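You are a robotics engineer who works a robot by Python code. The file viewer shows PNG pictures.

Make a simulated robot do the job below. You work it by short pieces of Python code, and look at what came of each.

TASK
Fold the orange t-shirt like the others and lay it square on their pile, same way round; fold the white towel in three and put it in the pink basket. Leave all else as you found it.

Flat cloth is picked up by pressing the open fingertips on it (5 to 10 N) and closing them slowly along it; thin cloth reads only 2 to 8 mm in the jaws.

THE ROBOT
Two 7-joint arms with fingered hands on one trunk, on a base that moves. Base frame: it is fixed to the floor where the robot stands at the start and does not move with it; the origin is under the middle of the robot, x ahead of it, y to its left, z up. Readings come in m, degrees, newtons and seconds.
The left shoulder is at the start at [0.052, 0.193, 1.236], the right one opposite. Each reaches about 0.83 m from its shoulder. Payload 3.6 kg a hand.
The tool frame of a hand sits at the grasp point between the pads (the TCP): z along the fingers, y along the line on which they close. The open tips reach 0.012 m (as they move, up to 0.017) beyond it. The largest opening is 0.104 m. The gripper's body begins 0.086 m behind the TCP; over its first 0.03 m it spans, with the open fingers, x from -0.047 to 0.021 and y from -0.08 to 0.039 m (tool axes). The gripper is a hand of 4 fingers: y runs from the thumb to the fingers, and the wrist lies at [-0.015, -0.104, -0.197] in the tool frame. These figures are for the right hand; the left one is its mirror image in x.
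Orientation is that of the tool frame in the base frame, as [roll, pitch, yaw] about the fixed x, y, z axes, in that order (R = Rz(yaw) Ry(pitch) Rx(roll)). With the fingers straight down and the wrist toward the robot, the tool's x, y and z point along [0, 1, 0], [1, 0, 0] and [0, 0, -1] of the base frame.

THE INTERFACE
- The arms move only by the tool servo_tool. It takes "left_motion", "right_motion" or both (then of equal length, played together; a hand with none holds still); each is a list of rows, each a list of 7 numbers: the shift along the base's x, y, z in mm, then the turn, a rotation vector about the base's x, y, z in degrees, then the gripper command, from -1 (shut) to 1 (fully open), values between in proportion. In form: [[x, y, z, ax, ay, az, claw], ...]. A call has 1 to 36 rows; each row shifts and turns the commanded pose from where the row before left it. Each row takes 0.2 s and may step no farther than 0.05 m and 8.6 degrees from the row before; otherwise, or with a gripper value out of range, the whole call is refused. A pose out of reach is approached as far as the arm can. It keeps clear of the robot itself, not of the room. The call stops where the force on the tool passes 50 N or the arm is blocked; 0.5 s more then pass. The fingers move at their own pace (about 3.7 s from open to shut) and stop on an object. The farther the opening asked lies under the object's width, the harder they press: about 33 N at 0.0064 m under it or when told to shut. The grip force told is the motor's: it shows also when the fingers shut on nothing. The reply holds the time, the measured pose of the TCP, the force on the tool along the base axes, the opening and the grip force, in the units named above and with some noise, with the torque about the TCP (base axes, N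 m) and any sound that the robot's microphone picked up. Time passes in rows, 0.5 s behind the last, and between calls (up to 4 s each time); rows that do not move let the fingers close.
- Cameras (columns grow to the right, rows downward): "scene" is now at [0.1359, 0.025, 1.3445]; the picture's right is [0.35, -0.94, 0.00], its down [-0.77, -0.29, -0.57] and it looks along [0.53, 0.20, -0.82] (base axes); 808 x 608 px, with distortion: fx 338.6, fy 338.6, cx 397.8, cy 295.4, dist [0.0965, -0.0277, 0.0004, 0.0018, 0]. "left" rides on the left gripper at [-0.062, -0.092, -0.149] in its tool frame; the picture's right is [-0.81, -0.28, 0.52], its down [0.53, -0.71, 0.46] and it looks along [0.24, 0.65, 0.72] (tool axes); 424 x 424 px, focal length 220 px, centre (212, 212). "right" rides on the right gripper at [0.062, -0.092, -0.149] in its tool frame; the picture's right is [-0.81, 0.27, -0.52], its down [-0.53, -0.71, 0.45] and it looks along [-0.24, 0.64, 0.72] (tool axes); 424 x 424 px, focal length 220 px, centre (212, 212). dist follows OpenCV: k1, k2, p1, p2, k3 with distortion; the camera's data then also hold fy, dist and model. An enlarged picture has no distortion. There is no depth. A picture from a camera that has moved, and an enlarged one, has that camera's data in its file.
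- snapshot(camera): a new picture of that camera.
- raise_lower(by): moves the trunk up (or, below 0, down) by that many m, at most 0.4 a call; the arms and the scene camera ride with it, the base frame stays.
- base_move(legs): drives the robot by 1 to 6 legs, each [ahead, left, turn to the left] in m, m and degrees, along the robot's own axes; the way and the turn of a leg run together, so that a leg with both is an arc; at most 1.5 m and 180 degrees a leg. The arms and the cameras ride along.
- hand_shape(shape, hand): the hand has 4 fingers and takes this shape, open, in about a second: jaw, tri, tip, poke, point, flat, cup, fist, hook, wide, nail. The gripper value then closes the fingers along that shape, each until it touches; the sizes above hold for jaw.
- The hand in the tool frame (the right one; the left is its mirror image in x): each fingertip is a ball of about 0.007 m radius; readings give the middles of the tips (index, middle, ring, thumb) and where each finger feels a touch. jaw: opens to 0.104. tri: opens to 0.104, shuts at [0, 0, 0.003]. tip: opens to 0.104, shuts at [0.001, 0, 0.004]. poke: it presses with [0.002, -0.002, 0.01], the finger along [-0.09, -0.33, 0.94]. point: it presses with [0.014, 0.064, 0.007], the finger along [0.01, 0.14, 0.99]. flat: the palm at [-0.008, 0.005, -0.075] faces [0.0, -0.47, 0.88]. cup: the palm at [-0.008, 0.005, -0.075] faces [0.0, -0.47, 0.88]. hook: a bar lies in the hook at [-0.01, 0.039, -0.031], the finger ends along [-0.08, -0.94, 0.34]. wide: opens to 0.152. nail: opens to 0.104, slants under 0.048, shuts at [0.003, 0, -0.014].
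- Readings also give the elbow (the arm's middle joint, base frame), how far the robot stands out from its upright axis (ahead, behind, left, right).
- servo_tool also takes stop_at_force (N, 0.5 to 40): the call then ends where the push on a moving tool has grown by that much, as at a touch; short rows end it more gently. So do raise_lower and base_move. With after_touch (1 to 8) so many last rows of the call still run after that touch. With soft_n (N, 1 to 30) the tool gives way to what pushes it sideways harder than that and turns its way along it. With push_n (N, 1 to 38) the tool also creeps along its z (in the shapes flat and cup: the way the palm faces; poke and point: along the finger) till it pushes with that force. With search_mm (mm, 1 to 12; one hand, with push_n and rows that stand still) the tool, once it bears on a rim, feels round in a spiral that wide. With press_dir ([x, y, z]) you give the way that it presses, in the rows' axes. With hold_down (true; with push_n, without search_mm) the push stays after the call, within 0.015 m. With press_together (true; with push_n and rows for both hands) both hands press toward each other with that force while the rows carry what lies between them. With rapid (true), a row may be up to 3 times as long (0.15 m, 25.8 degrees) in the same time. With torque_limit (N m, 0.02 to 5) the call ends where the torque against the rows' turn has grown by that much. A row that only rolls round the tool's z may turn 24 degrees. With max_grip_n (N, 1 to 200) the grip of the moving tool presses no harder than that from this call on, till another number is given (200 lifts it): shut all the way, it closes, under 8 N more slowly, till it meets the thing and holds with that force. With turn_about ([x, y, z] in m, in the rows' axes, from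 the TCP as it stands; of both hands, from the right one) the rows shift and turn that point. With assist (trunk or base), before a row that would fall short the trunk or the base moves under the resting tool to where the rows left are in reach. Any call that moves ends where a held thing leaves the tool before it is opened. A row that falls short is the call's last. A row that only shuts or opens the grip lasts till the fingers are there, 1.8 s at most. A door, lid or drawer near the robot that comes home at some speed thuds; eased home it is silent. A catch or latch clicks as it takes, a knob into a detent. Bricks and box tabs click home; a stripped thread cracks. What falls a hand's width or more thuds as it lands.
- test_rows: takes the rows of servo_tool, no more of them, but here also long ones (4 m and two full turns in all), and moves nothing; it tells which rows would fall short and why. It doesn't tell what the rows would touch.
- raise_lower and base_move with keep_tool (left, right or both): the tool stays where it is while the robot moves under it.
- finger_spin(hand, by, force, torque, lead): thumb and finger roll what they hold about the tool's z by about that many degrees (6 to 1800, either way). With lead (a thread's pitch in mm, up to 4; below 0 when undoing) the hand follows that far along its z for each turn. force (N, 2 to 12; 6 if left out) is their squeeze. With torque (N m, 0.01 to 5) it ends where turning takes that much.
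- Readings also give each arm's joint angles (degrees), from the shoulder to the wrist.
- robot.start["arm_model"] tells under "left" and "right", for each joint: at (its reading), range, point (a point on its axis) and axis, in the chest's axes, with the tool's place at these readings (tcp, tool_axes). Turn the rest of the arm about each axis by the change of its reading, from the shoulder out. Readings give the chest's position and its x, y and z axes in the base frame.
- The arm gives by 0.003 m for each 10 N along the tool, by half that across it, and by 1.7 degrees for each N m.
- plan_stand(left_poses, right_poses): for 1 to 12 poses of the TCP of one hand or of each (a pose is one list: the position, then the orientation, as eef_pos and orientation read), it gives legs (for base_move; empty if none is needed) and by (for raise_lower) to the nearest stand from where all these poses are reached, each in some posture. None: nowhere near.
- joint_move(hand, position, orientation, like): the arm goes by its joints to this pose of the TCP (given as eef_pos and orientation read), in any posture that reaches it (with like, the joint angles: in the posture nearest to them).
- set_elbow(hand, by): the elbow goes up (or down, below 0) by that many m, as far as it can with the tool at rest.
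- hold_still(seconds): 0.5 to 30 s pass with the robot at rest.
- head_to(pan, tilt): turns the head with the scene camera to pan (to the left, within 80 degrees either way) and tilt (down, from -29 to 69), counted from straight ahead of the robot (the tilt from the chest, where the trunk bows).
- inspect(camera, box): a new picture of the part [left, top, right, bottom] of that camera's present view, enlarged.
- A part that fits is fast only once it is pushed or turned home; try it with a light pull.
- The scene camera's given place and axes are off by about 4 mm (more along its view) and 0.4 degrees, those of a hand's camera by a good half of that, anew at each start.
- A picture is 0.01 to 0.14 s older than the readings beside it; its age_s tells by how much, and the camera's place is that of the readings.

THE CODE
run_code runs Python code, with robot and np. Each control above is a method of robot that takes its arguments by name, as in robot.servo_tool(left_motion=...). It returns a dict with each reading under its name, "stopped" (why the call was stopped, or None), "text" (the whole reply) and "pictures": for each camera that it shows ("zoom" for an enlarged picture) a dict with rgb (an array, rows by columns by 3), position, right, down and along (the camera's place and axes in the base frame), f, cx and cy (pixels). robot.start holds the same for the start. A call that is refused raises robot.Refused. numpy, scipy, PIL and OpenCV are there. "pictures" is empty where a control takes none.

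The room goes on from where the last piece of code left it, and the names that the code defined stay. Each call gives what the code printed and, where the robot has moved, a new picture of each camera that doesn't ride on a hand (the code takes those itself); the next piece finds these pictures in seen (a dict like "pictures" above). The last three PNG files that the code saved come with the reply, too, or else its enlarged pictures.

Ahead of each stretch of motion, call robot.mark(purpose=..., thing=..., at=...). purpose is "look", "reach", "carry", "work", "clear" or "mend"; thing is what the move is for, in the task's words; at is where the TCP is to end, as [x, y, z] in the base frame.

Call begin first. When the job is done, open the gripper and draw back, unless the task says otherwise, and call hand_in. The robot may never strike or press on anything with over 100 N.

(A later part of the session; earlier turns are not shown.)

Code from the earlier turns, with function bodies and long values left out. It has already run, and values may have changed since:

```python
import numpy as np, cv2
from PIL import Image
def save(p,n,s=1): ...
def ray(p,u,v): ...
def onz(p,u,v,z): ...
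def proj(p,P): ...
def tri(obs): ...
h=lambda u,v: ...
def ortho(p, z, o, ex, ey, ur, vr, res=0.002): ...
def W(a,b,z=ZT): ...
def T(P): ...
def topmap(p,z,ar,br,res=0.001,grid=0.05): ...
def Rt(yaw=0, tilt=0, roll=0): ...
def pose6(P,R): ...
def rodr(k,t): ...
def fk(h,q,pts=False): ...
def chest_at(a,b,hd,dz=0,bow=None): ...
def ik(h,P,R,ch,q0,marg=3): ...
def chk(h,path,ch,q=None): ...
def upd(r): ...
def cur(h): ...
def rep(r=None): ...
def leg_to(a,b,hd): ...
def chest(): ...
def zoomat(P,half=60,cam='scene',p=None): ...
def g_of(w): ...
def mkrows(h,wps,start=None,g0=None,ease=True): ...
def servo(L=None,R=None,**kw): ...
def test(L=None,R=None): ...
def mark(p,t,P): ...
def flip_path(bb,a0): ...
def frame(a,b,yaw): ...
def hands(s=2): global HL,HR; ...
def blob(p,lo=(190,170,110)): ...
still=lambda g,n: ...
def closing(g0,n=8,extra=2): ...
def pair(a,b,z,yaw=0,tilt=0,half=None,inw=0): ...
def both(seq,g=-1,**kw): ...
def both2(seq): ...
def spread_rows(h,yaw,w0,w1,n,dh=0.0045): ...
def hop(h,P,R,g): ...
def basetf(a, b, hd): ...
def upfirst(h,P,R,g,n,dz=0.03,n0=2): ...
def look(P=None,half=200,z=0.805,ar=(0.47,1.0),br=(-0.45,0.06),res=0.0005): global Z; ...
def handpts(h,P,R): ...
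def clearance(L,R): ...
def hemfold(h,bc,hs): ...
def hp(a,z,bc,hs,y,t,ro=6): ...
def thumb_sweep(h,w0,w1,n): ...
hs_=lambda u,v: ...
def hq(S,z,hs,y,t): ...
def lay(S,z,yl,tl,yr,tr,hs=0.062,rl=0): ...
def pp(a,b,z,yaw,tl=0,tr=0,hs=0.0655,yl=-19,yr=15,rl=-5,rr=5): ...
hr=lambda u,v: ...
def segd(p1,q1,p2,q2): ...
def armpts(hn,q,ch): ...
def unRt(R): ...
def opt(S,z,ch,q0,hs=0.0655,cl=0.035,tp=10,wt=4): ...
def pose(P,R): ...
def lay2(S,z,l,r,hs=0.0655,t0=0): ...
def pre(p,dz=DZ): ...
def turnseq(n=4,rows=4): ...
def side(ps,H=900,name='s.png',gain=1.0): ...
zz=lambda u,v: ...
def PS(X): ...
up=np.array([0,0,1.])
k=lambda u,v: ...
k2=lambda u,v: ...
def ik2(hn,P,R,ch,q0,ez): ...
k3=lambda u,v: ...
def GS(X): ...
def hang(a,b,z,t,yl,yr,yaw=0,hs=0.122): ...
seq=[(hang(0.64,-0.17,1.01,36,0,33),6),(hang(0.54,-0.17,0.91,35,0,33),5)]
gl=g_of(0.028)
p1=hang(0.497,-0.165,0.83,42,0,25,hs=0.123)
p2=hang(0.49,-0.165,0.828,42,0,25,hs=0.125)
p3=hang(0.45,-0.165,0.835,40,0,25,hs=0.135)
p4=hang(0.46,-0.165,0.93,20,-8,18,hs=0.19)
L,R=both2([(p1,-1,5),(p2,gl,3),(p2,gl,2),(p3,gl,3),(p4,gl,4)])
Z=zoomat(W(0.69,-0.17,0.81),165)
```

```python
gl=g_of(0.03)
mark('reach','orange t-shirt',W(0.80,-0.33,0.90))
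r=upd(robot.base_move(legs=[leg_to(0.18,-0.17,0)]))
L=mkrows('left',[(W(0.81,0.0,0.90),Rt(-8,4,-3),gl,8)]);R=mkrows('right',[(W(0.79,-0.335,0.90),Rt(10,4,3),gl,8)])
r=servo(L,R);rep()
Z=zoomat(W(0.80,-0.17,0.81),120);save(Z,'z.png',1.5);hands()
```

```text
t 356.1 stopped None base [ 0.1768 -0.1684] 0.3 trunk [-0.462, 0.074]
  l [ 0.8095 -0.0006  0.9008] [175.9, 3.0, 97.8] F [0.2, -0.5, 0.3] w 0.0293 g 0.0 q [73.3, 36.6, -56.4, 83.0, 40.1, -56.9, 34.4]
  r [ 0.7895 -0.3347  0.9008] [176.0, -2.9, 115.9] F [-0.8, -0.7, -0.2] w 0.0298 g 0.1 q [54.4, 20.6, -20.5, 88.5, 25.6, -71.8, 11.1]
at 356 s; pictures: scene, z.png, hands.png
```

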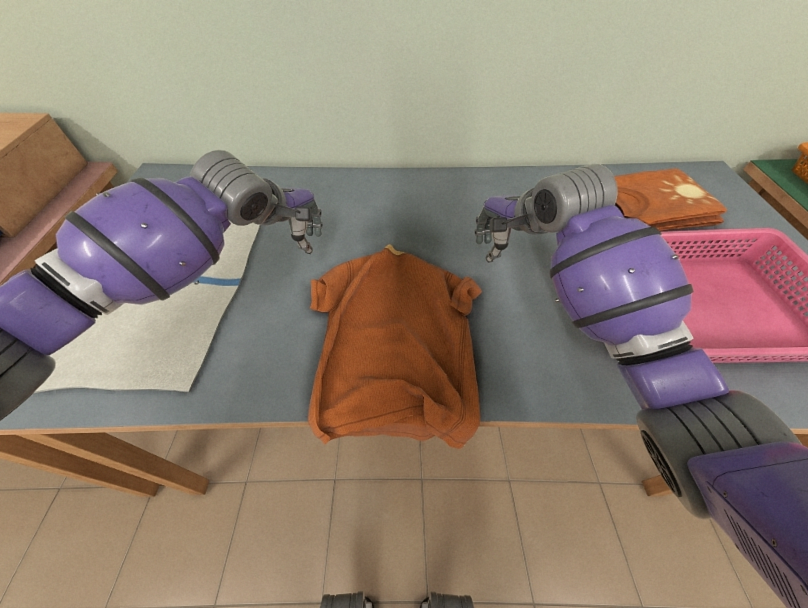

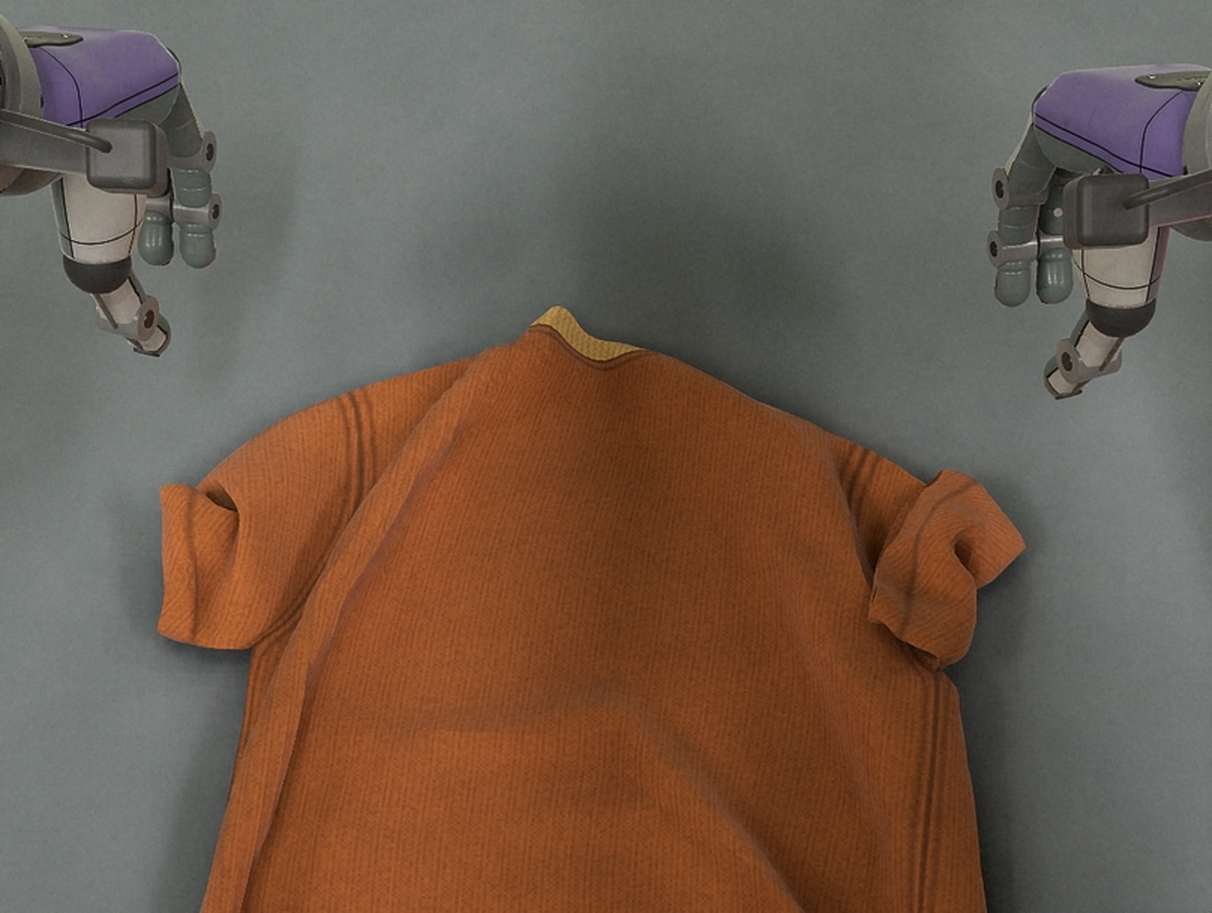

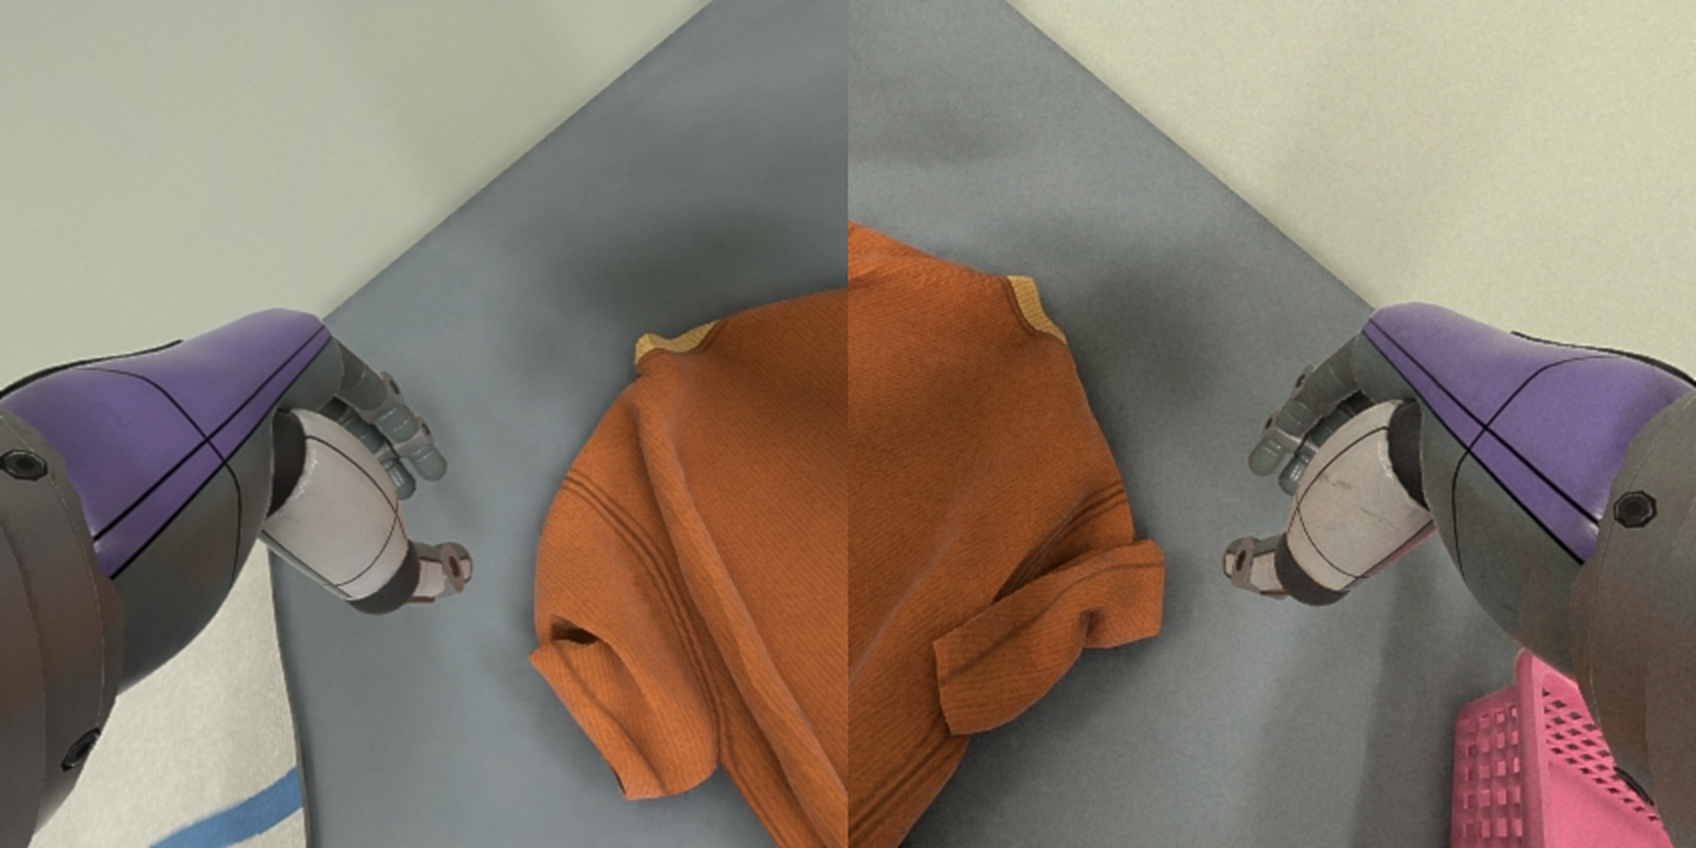

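```python
rep()
p=robot.snapshot(camera='scene')['pictures']['scene']
save(p,'scene.png',1.3)
```

```text
t 356.1 stopped None base [ 0.1768 -0.1684] 0.3 trunk [-0.462, 0.074]
  l [ 0.8095 -0.0006  0.9008] [175.9, 3.0, 97.8] F [0.2, -0.5, 0.3] w 0.0293 g 0.0 q [73.3, 36.6, -56.4, 83.0, 40.1, -56.9, 34.4]
  r [ 0.7895 -0.3347  0.9008] [176.0, -2.9, 115.9] F [-0.8, -0.7, -0.2] w 0.0298 g 0.1 q [54.4, 20.6, -20.5, 88.5, 25.6, -71.8, 11.1]
at 356 s; pictures: scene.png
```

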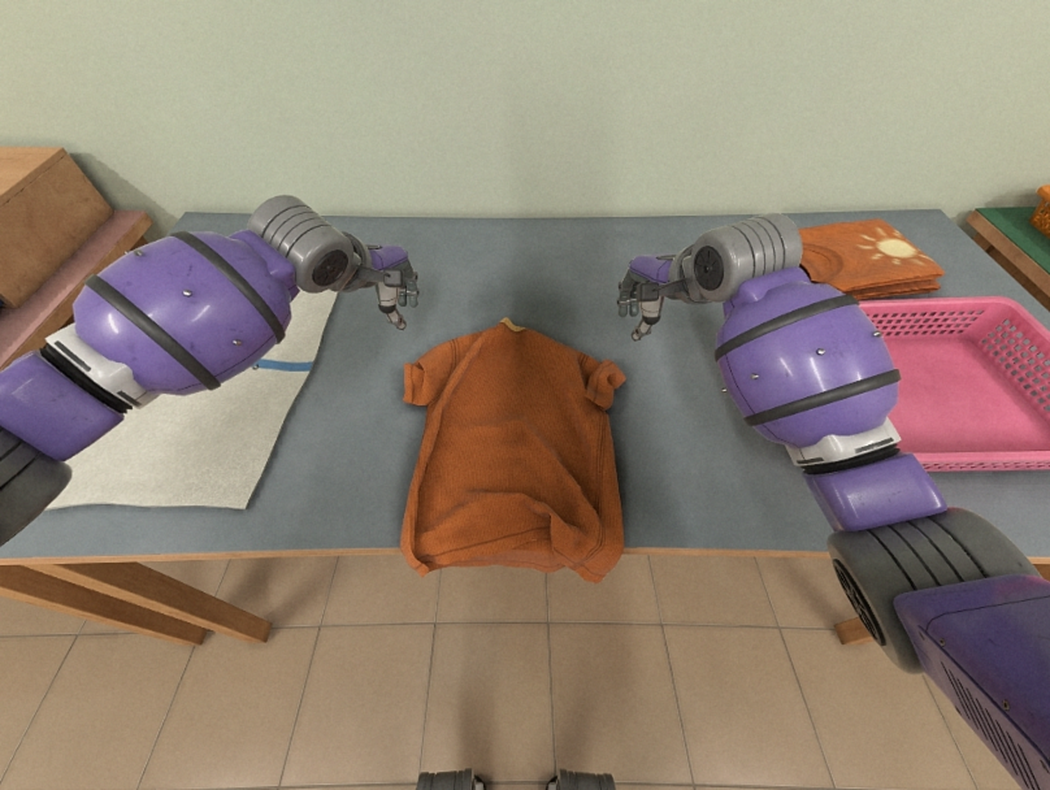

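```python
Z=zoomat(W(0.68,-0.165,0.81),150)
side([Z],1000,'s.png',1.25)
Zp=zoomat(W(1.03,-0.78,0.84),75)
side([Zp],700,'p.png',1.15)
hands()
```

```text
at 356 s; pictures: s.png, p.png, hands.png
```

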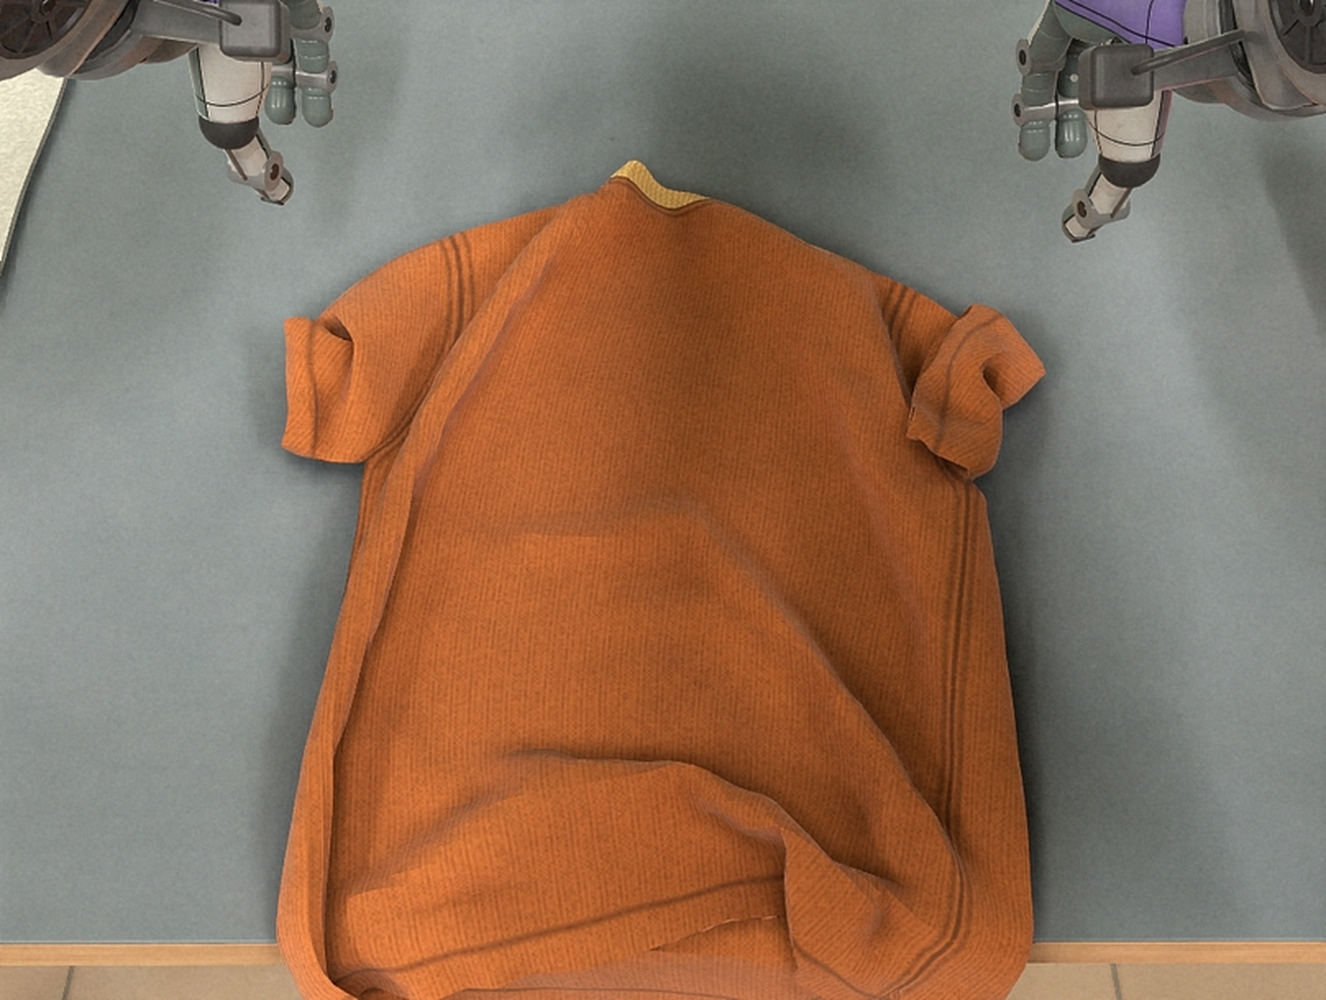

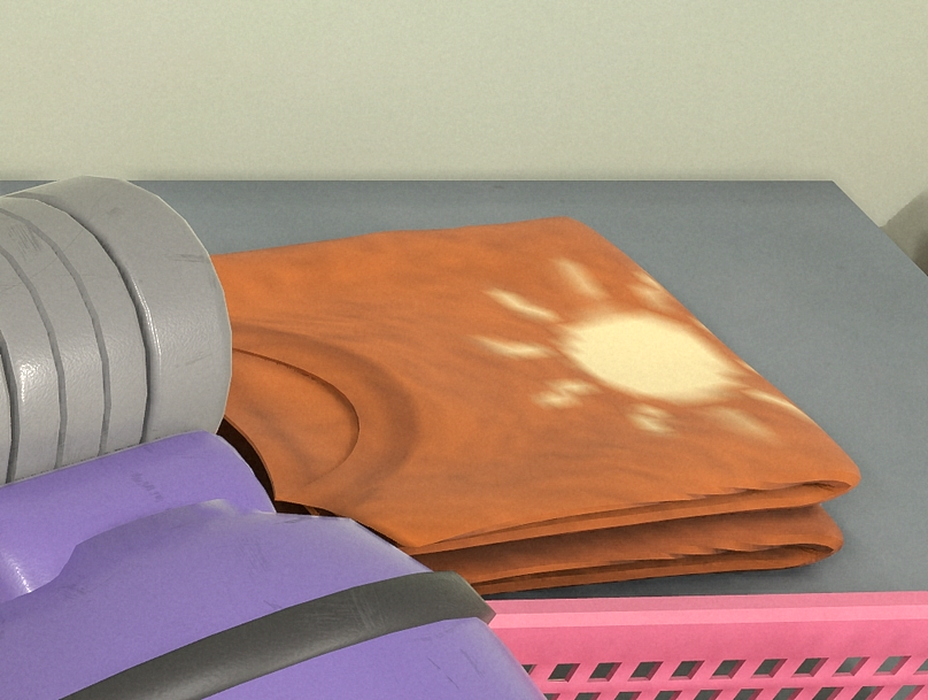

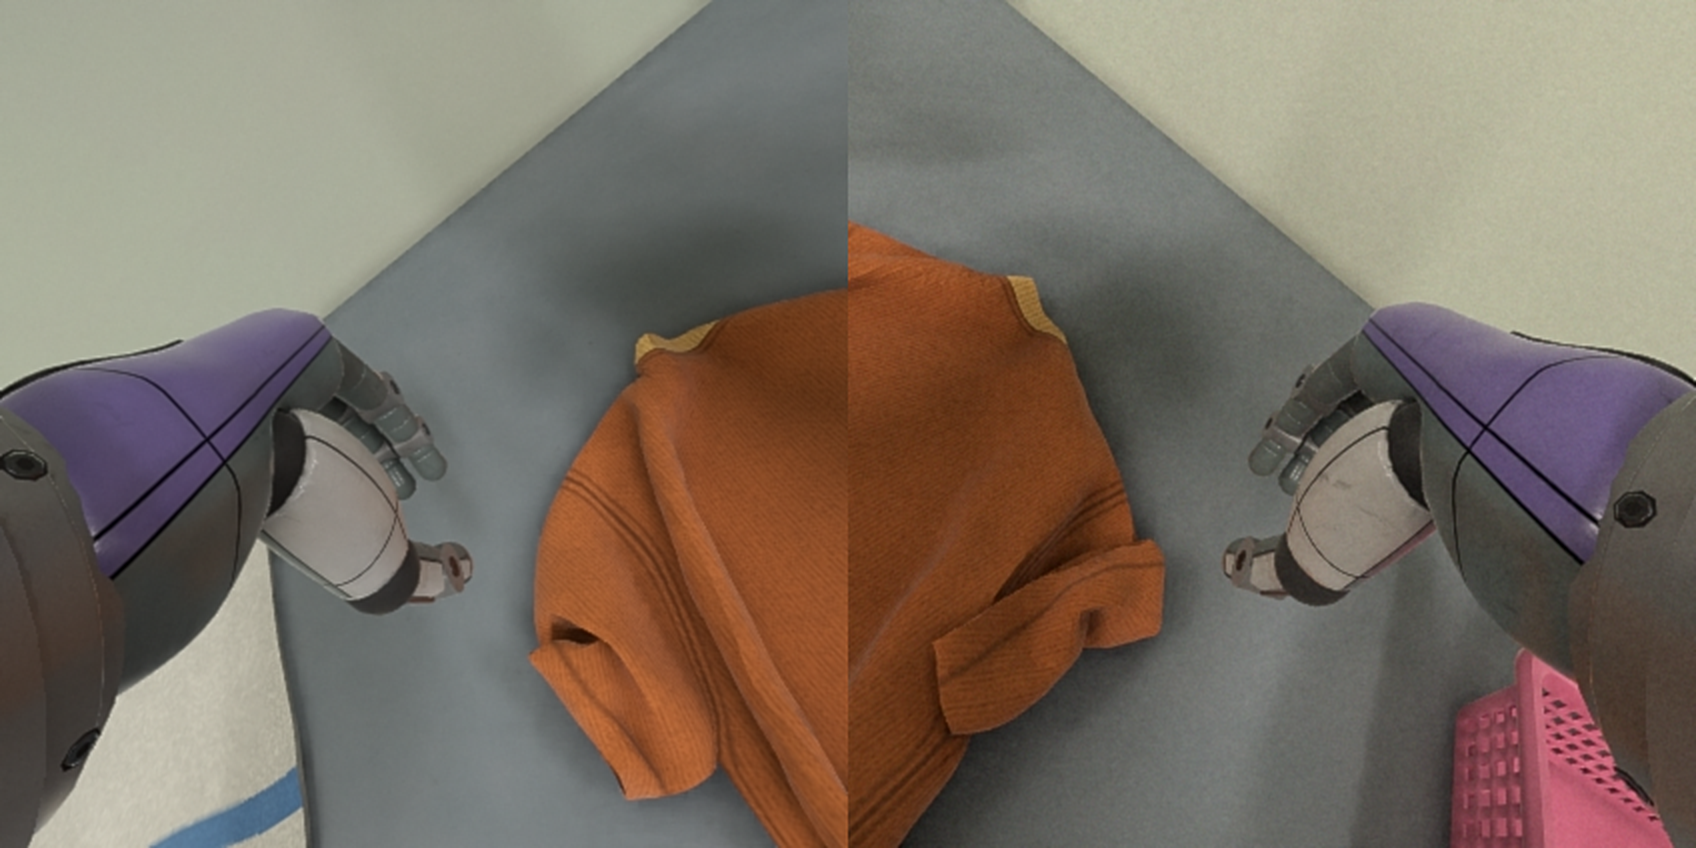

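```python
im=topmap(Z,0.808,(0.64,0.93),(-0.38,0.06),0.0003)
Image.fromarray(np.clip(im*1.25,0,255).astype(np.uint8)).save('top.png')
```

```text
at 356 s; pictures: top.png
```

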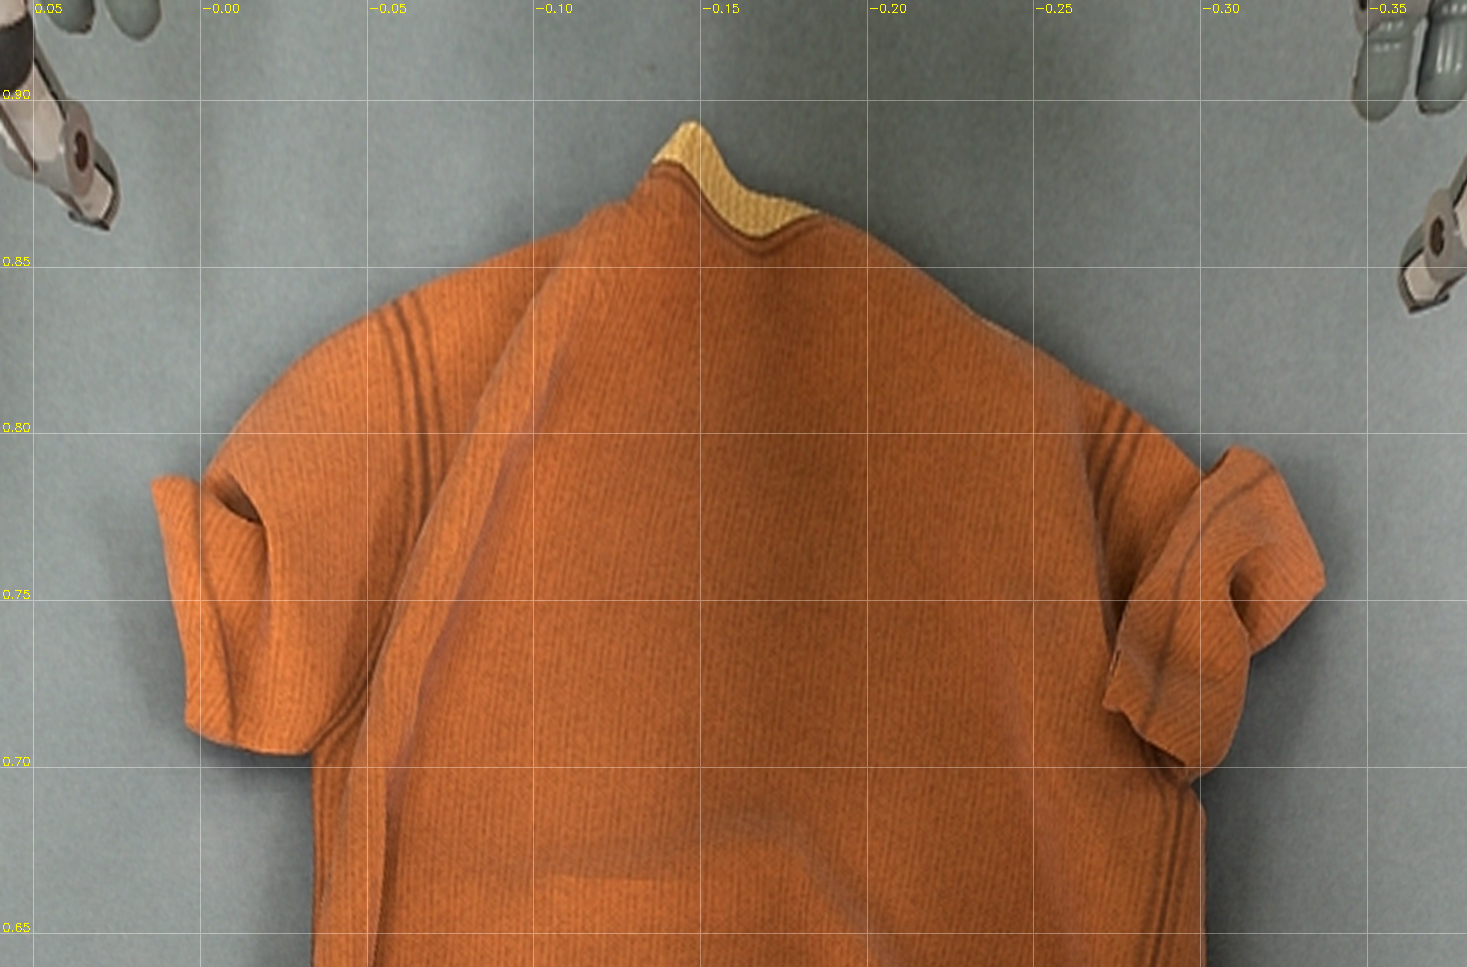

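```python
g=g_of(0.03)
PL,RL=W(0.815,-0.058,0.819),Rt(-5,4,-6)
PR,RR=W(0.770,-0.240,0.819),Rt(-2,4,6)
L=mkrows('left',[(PL+up(0.03),RL,g,3),(PL,RL,g,3)])
R=mkrows('right',[(PR+up(0.035),RR,g,4),(PR,RR,g,2)])
print(clearance(L,R)); test(L,R)
print(unRt(cur('left')[1]),unRt(cur('right')[1]))
```

```text
Traceback (most recent call last):
  File "code143", line 4, in <module>
    L=mkrows('left',[(PL+up(0.03),RL,g,3),(PL,RL,g,3)])
                         ~~^^^^^^
TypeError: 'numpy.ndarray' object is not callable
at 356 s; pictures: none, as the robot has not moved
```

```python
print(up)
L=mkrows('left',[(PL+up*0.03,RL,g,3),(PL,RL,g,3)])
R=mkrows('right',[(PR+up*0.035,RR,g,4),(PR,RR,g,2)])
print(clearance(L,R)); test(L,R)
print(unRt(cur('left')[1]),unRt(cur('right')[1]))
```

```text
[0. 0. 1.]
[0.168 0.103 0.069 0.059 0.058 0.058]
every row is in reach
left fingertips at the last pose, as now bent (base frame): [[0.822, 0.166, 0.816], [0.819, 0.182, 0.815], [0.816, 0.198, 0.817], [0.777, 0.163, 0.814]]
right fingertips at the last pose, as now bent (base frame): [[0.826, -0.009, 0.817], [0.83, -0.025, 0.815], [0.834, -0.041, 0.816], [0.785, -0.025, 0.814]]
[-8.  4. -3.] [10.  4.  3.]
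at 356 s; pictures: scene
```

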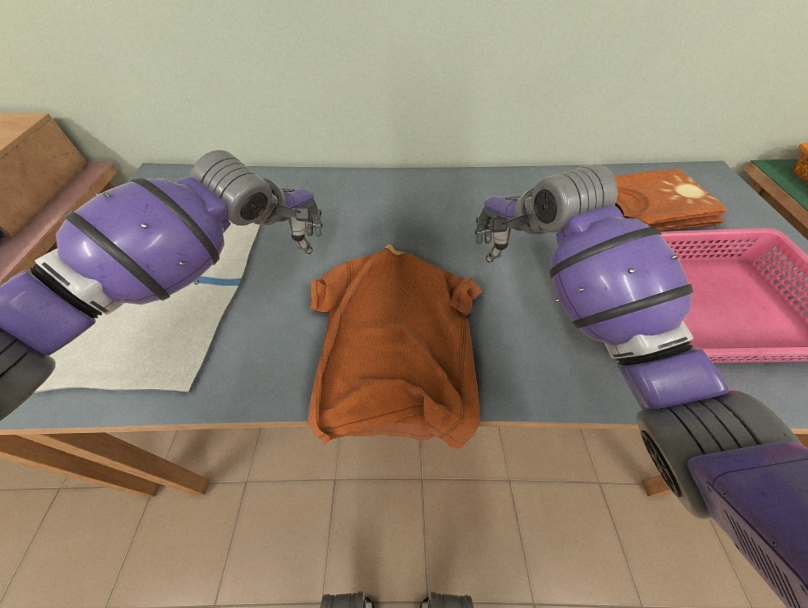

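```python
RL=Rt(-5,4,-4);RR=Rt(-2,4,4)
L=mkrows('left',[(PL+up*0.03,RL,g,3),(PL,RL,g,3)])
R=mkrows('right',[(PR+up*0.035,RR,g,4),(PR,RR,g,2)])
mark('mend','orange t-shirt',PR)
servo(L,R);rep()
c=still(g,4)+closing(g,7,1)
servo(c,c,push_n=7);rep()
hands()
```

```text
t 357.7 stopped None base [ 0.1769 -0.1684] 0.3 trunk [-0.462, 0.074]
  l [ 0.815  -0.0573  0.818 ] [176.0, 3.8, 100.9] F [0.3, 0.2, 0.2] w 0.0293 g 0.0 q [69.6, 25.1, -60.4, 70.5, 28.5, -49.7, 43.2]
  r [ 0.7701 -0.2403  0.8185] [176.0, -4.1, 104.1] F [-0.3, -0.5, 0.3] w 0.0298 g 0.1 q [50.5, 11.8, -34.4, 83.1, 4.5, -65.4, 38.4]
t 361.7 stopped None base [ 0.1769 -0.1684] 0.3 trunk [-0.462, 0.074]
  l [ 0.8166 -0.0588  0.8114] [175.7, 4.1, 100.9] F [-0.7, 0.1, 6.4] w 0.0052 g 32.7 q [69.2, 24.2, -60.2, 68.5, 28.3, -48.0, 42.6]
  r [ 0.7707 -0.2394  0.8129] [175.5, -4.1, 104.1] F [-0.8, -0.8, 6.7] w 0.0038 g 33.2 q [50.2, 11.5, -34.5, 82.0, 3.9, -63.8, 38.5]
at 363 s; pictures: scene, hands.png
```

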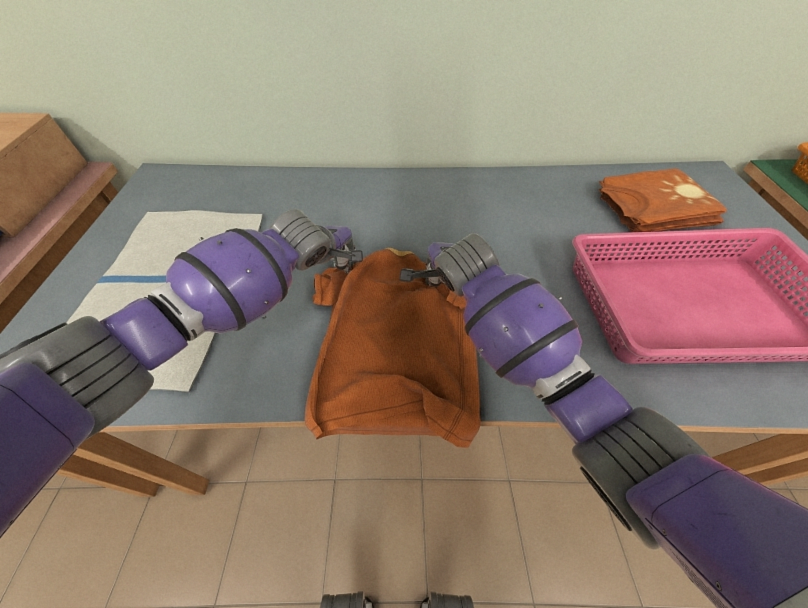

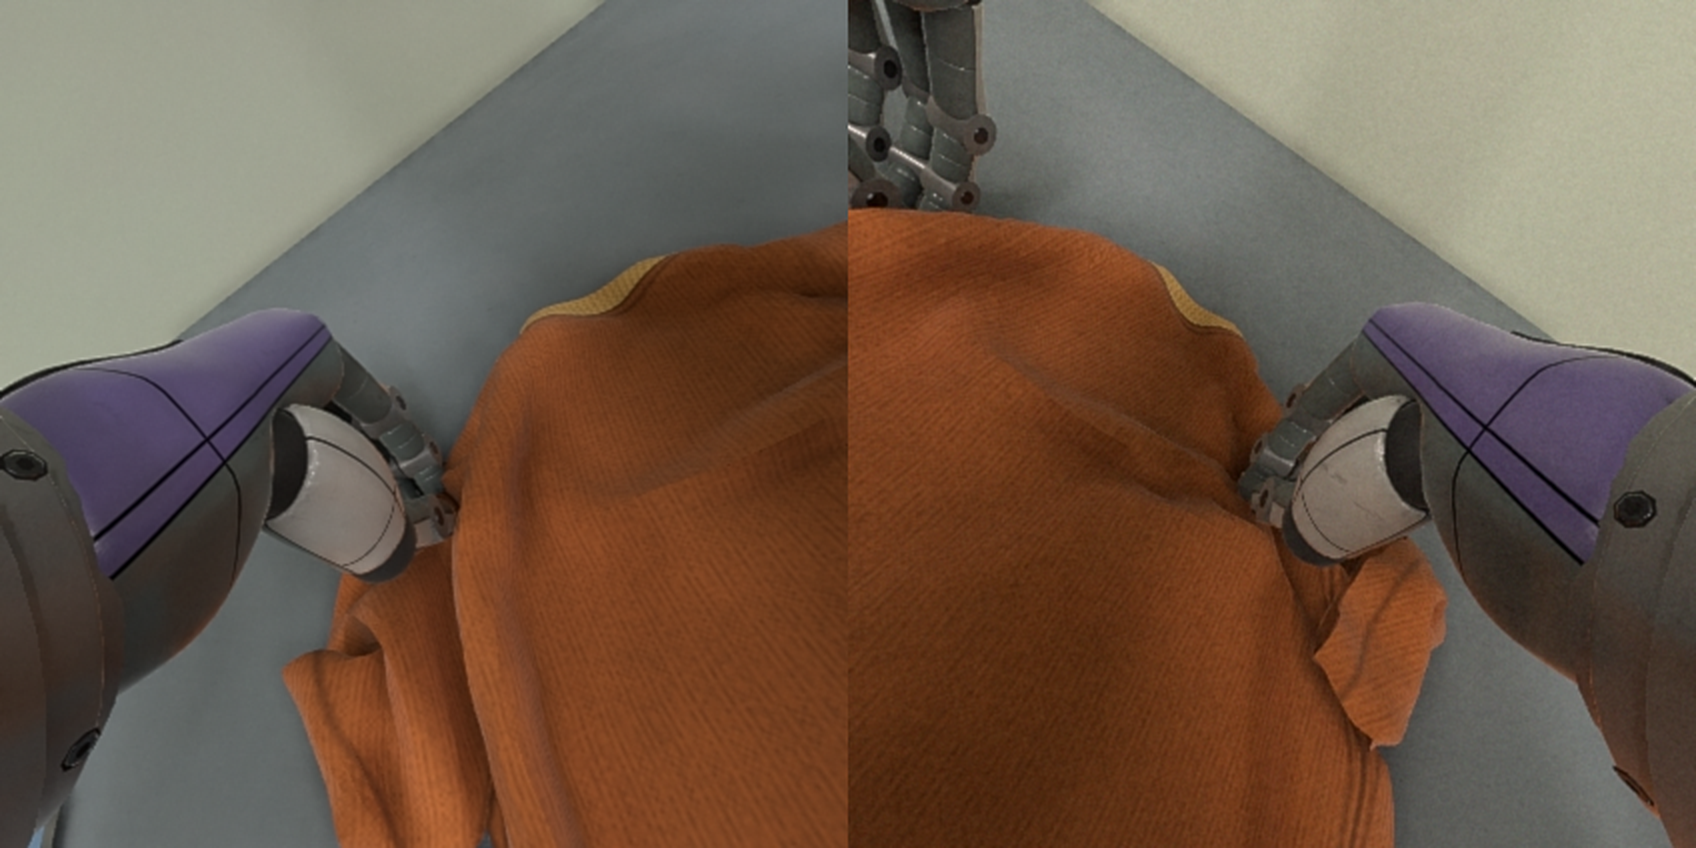

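```python
L=mkrows('left',[(W(0.835,-0.062,0.85),Rt(-5,8,-4),-1,3),(W(0.875,-0.07,0.915),Rt(-8,16,-4),-1,4)])
R=mkrows('right',[(W(0.79,-0.25,0.86),Rt(-2,8,4),-1,3),(W(0.835,-0.27,0.935),Rt(-6,16,4),-1,4)])
print(clearance(L,R))
mark('mend','orange t-shirt',W(0.835,-0.27,0.935))
servo(L,R);rep()
hands()
Z=zoomat(W(0.8,-0.165,0.85),130);side([Z],800,'s.png',1.25)
```

```text
[0.05  0.052 0.054 0.055 0.057 0.059 0.06 ]
STOPPED stopped in row 7 (right hand): the held thing left the tool; the commanded pose is now the measured one
t 365.0 stopped stopped in row 7 (right hand): the held thing left the tool; the commanded pose is now the measured one base [ 0.1769 -0.1684] 0.3 trunk [-0.462, 0.074]
  l [ 0.8709 -0.0691  0.9059] [164.9, 3.8, 98.3] F [0.1, -0.2, 0.2] w 0.001 g 32.6 q [74.9, 23.8, -56.6, 70.9, 25.6, -47.0, 41.0]
  r [ 0.8315 -0.2686  0.9262] [165.0, -4.0, 99.8] F [-0.9, -0.6, -0.7] w 0.0011 g 33.1 q [58.0, 11.8, -30.3, 86.5, -0.1, -68.3, 39.2]
at 366 s; pictures: scene, hands.png, s.png
```

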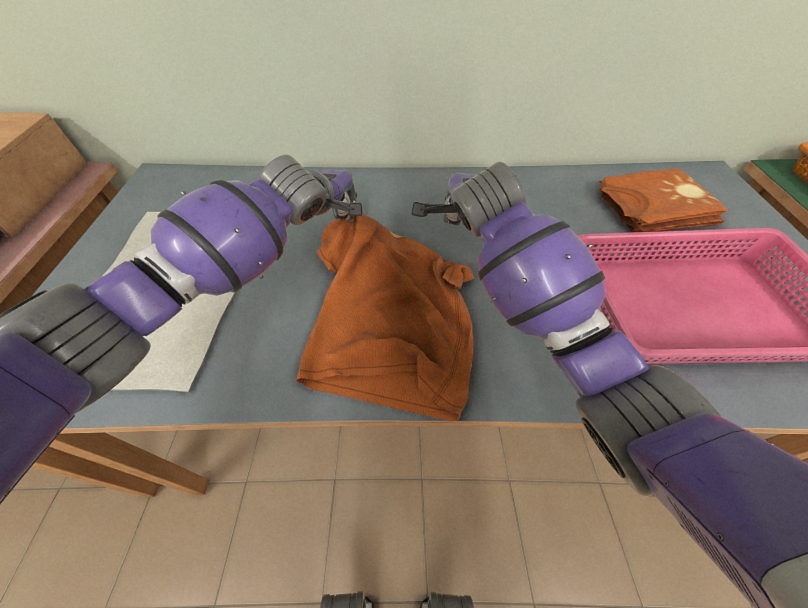

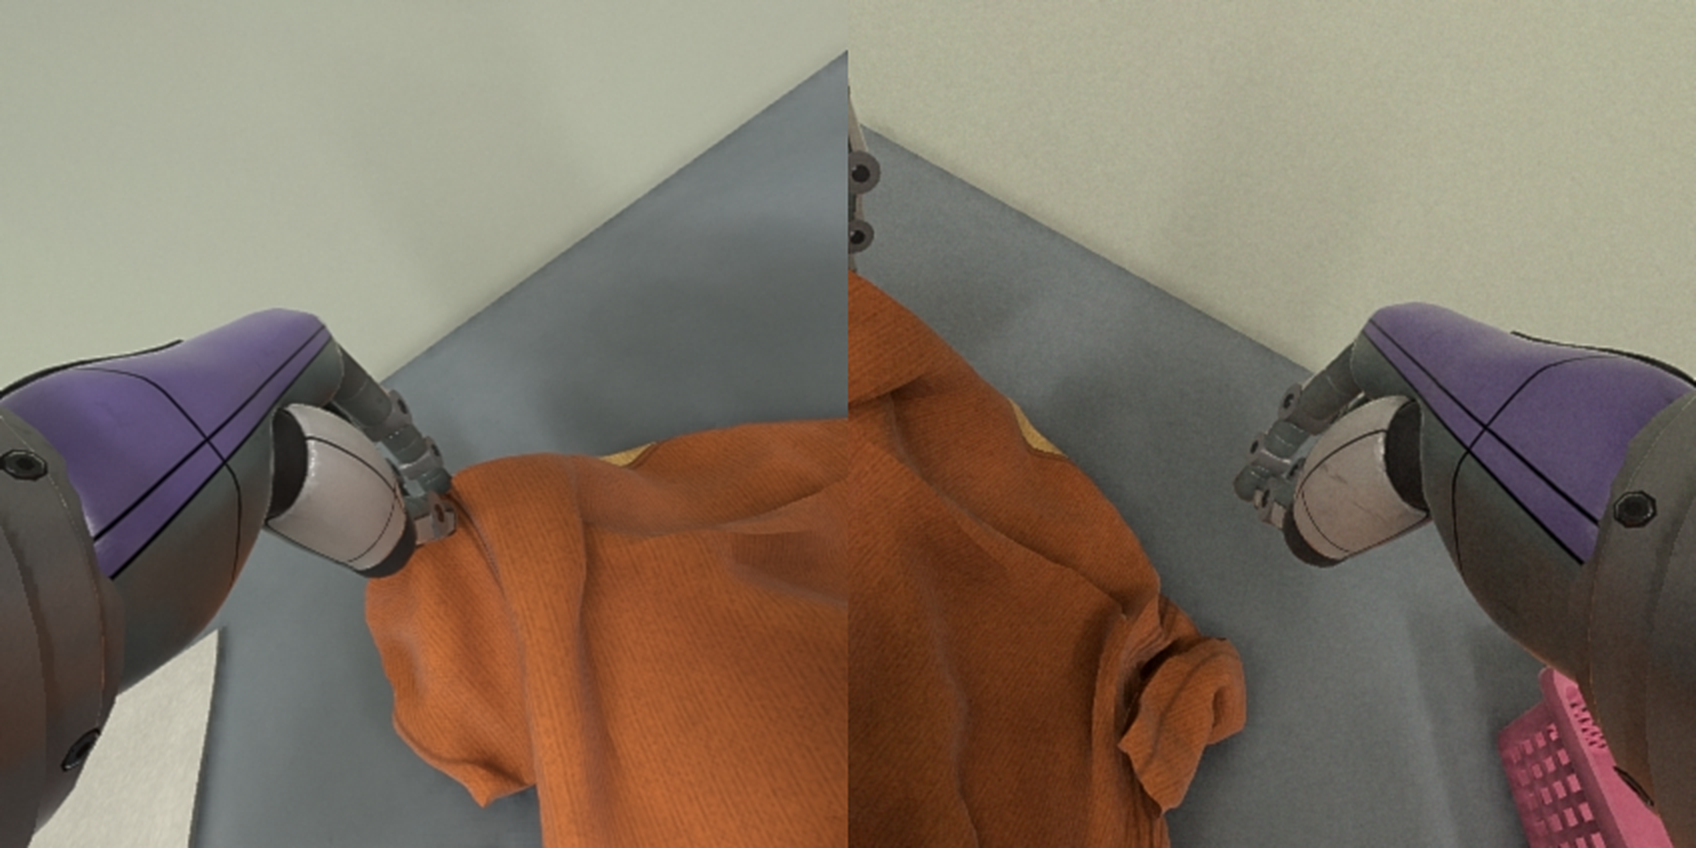

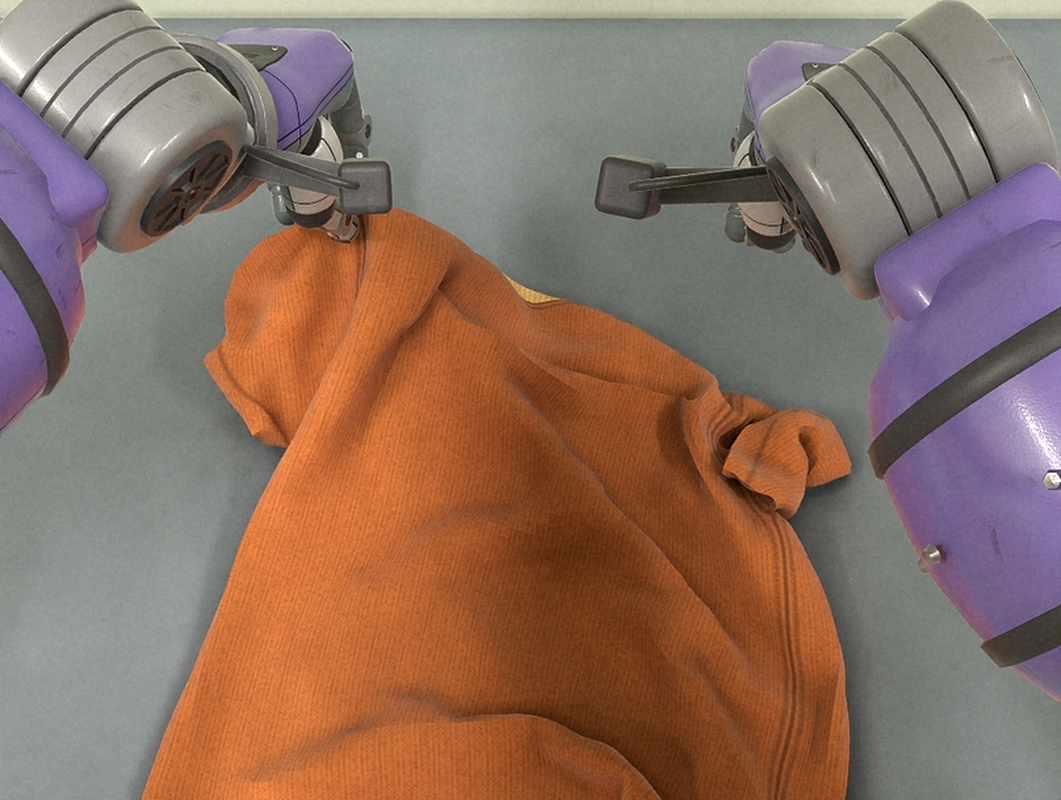

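```python
Z=zoomat(W(0.79,-0.29,0.81),45)
ZR=robot.inspect(camera='right',box=[110,270,230,424])['pictures']['zoom']
side([Z,ZR],800,'s.png',1.35)
print(Z['rgb'].shape,ZR['rgb'].shape)
```

```text
(609, 808, 3) (424, 424, 3)
at 366 s; pictures: s.png
```

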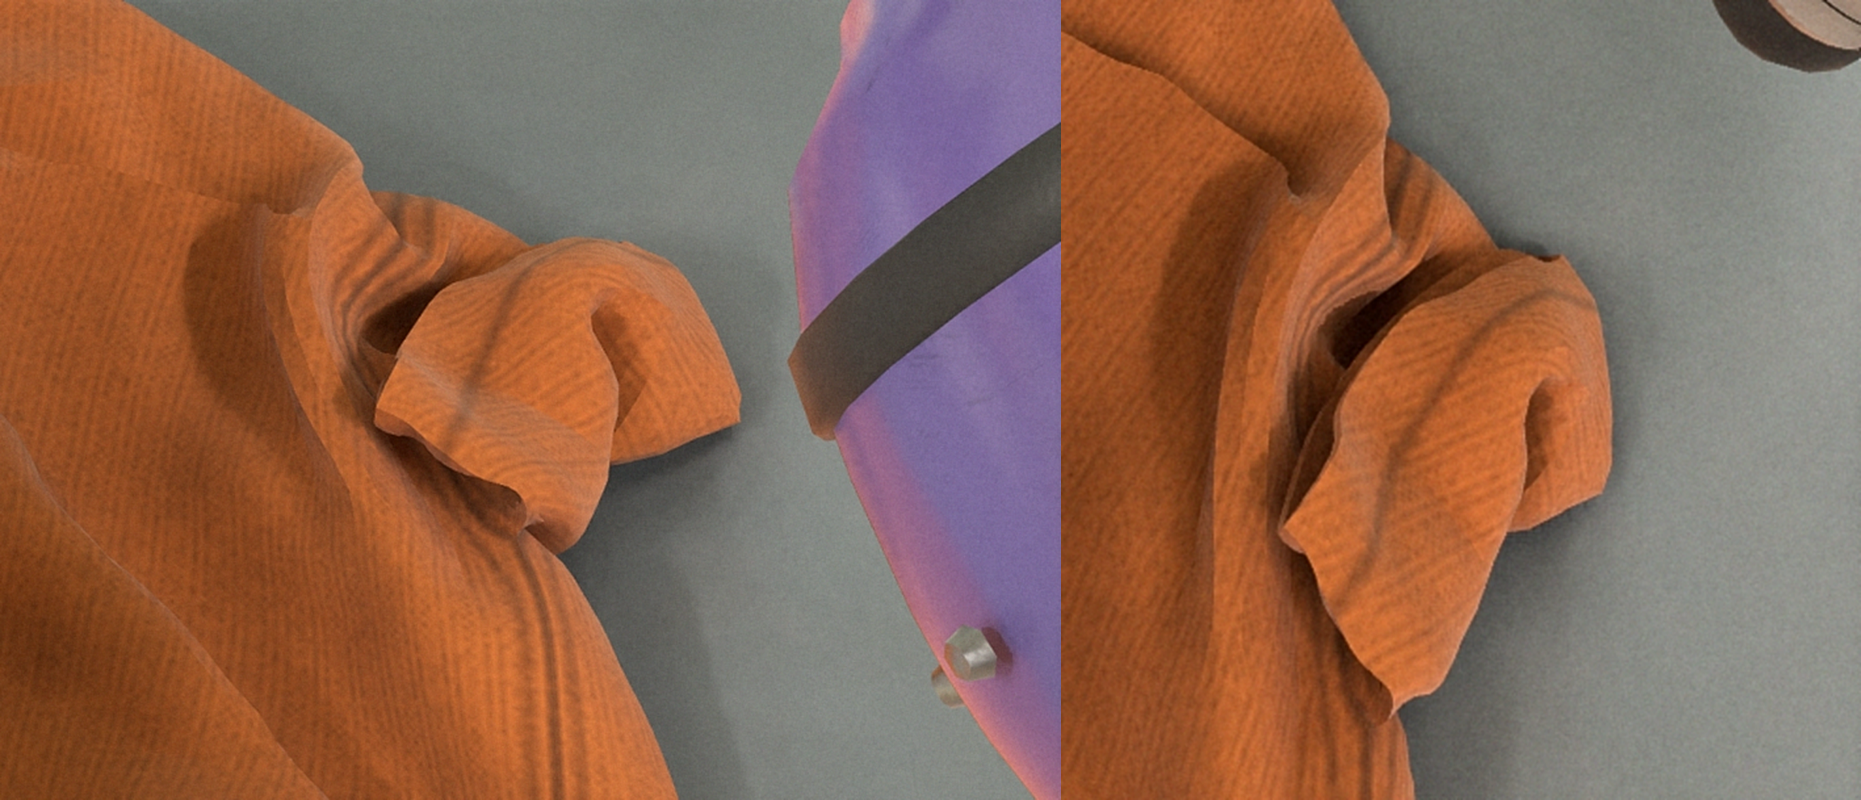

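```python
s1=609/800;s2=424/800
def t2(a,b): 
    X,r=tri([(Z,a[0]*s1,a[1]*s1),(ZR,(b[0]-1061)*s2,b[1]*s2)]);return T(X).round(3),r
print('outer corner',t2((740,420),(1602,493)))
print('bottom corner',t2((378,420),(1283,530)))
print('notch',t2((625,242),(1560,257)))
print('dimple',t2((595,315),(1535,395)))
print('armpit',t2((555,552),(1392,720)))
print('ridge',t2((360,165),(1388,115)))
print('lower right',T(onz(Z,615*s1,462*s1,0.808)),T(onz(ZR,(1515-1061)*s2,530*s2,0.808)))
```

```text
outer corner (array([ 0.793, -0.327,  0.803]), [0.0001, 0.0001])
bottom corner (array([ 0.768, -0.257,  0.832]), [0.0002, 0.0002])
notch (array([ 0.839, -0.312,  0.802]), [0.0001, 0.0001])
dimple (array([ 0.799, -0.299,  0.826]), [0.0006, 0.0006])
armpit (array([ 0.751, -0.287,  0.817]), [0.001, 0.001])
ridge (array([ 0.859, -0.264,  0.801]), [0.0004, 0.0004])
lower right [ 0.7793 -0.3024  0.808 ] [ 0.7821 -0.3066  0.808 ]
at 366 s; pictures: none, as the robot has not moved
```

```python
g=g_of(0.034)
PR,RR=W(0.800,-0.317,0.820),Rt(14,4,0)
R=mkrows('right',[(W(0.808,-0.315,0.875),Rt(10,6,2),g,4),(PR+up*0.02,RR,g,2),(PR,RR,g,2)])
mark('mend','orange t-shirt',PR)
servo(None,R);rep()
ZR=robot.inspect(camera='right',box=[130,170,290,330])['pictures']['zoom']
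Z=zoomat(W(0.79,-0.29,0.81),60)
side([Z,ZR],800,'s.png',1.35)
```

```text
t 367.7 stopped None base [ 0.1769 -0.1684] 0.3 trunk [-0.462, 0.074]
  l [ 0.8709 -0.0691  0.9059] [164.9, 3.9, 98.4] F [0.5, -0.2, 0.0] w 0.001 g 32.6 q [74.9, 23.8, -56.6, 71.0, 25.6, -47.0, 41.1]
  r [ 0.7997 -0.317   0.82  ] [176.1, -0.2, 119.9] F [-0.9, -0.6, -0.2] w 0.0326 g 0.1 q [55.5, 21.1, -32.1, 75.4, 26.6, -55.8, 10.9]
at 368 s; pictures: scene, s.png
```

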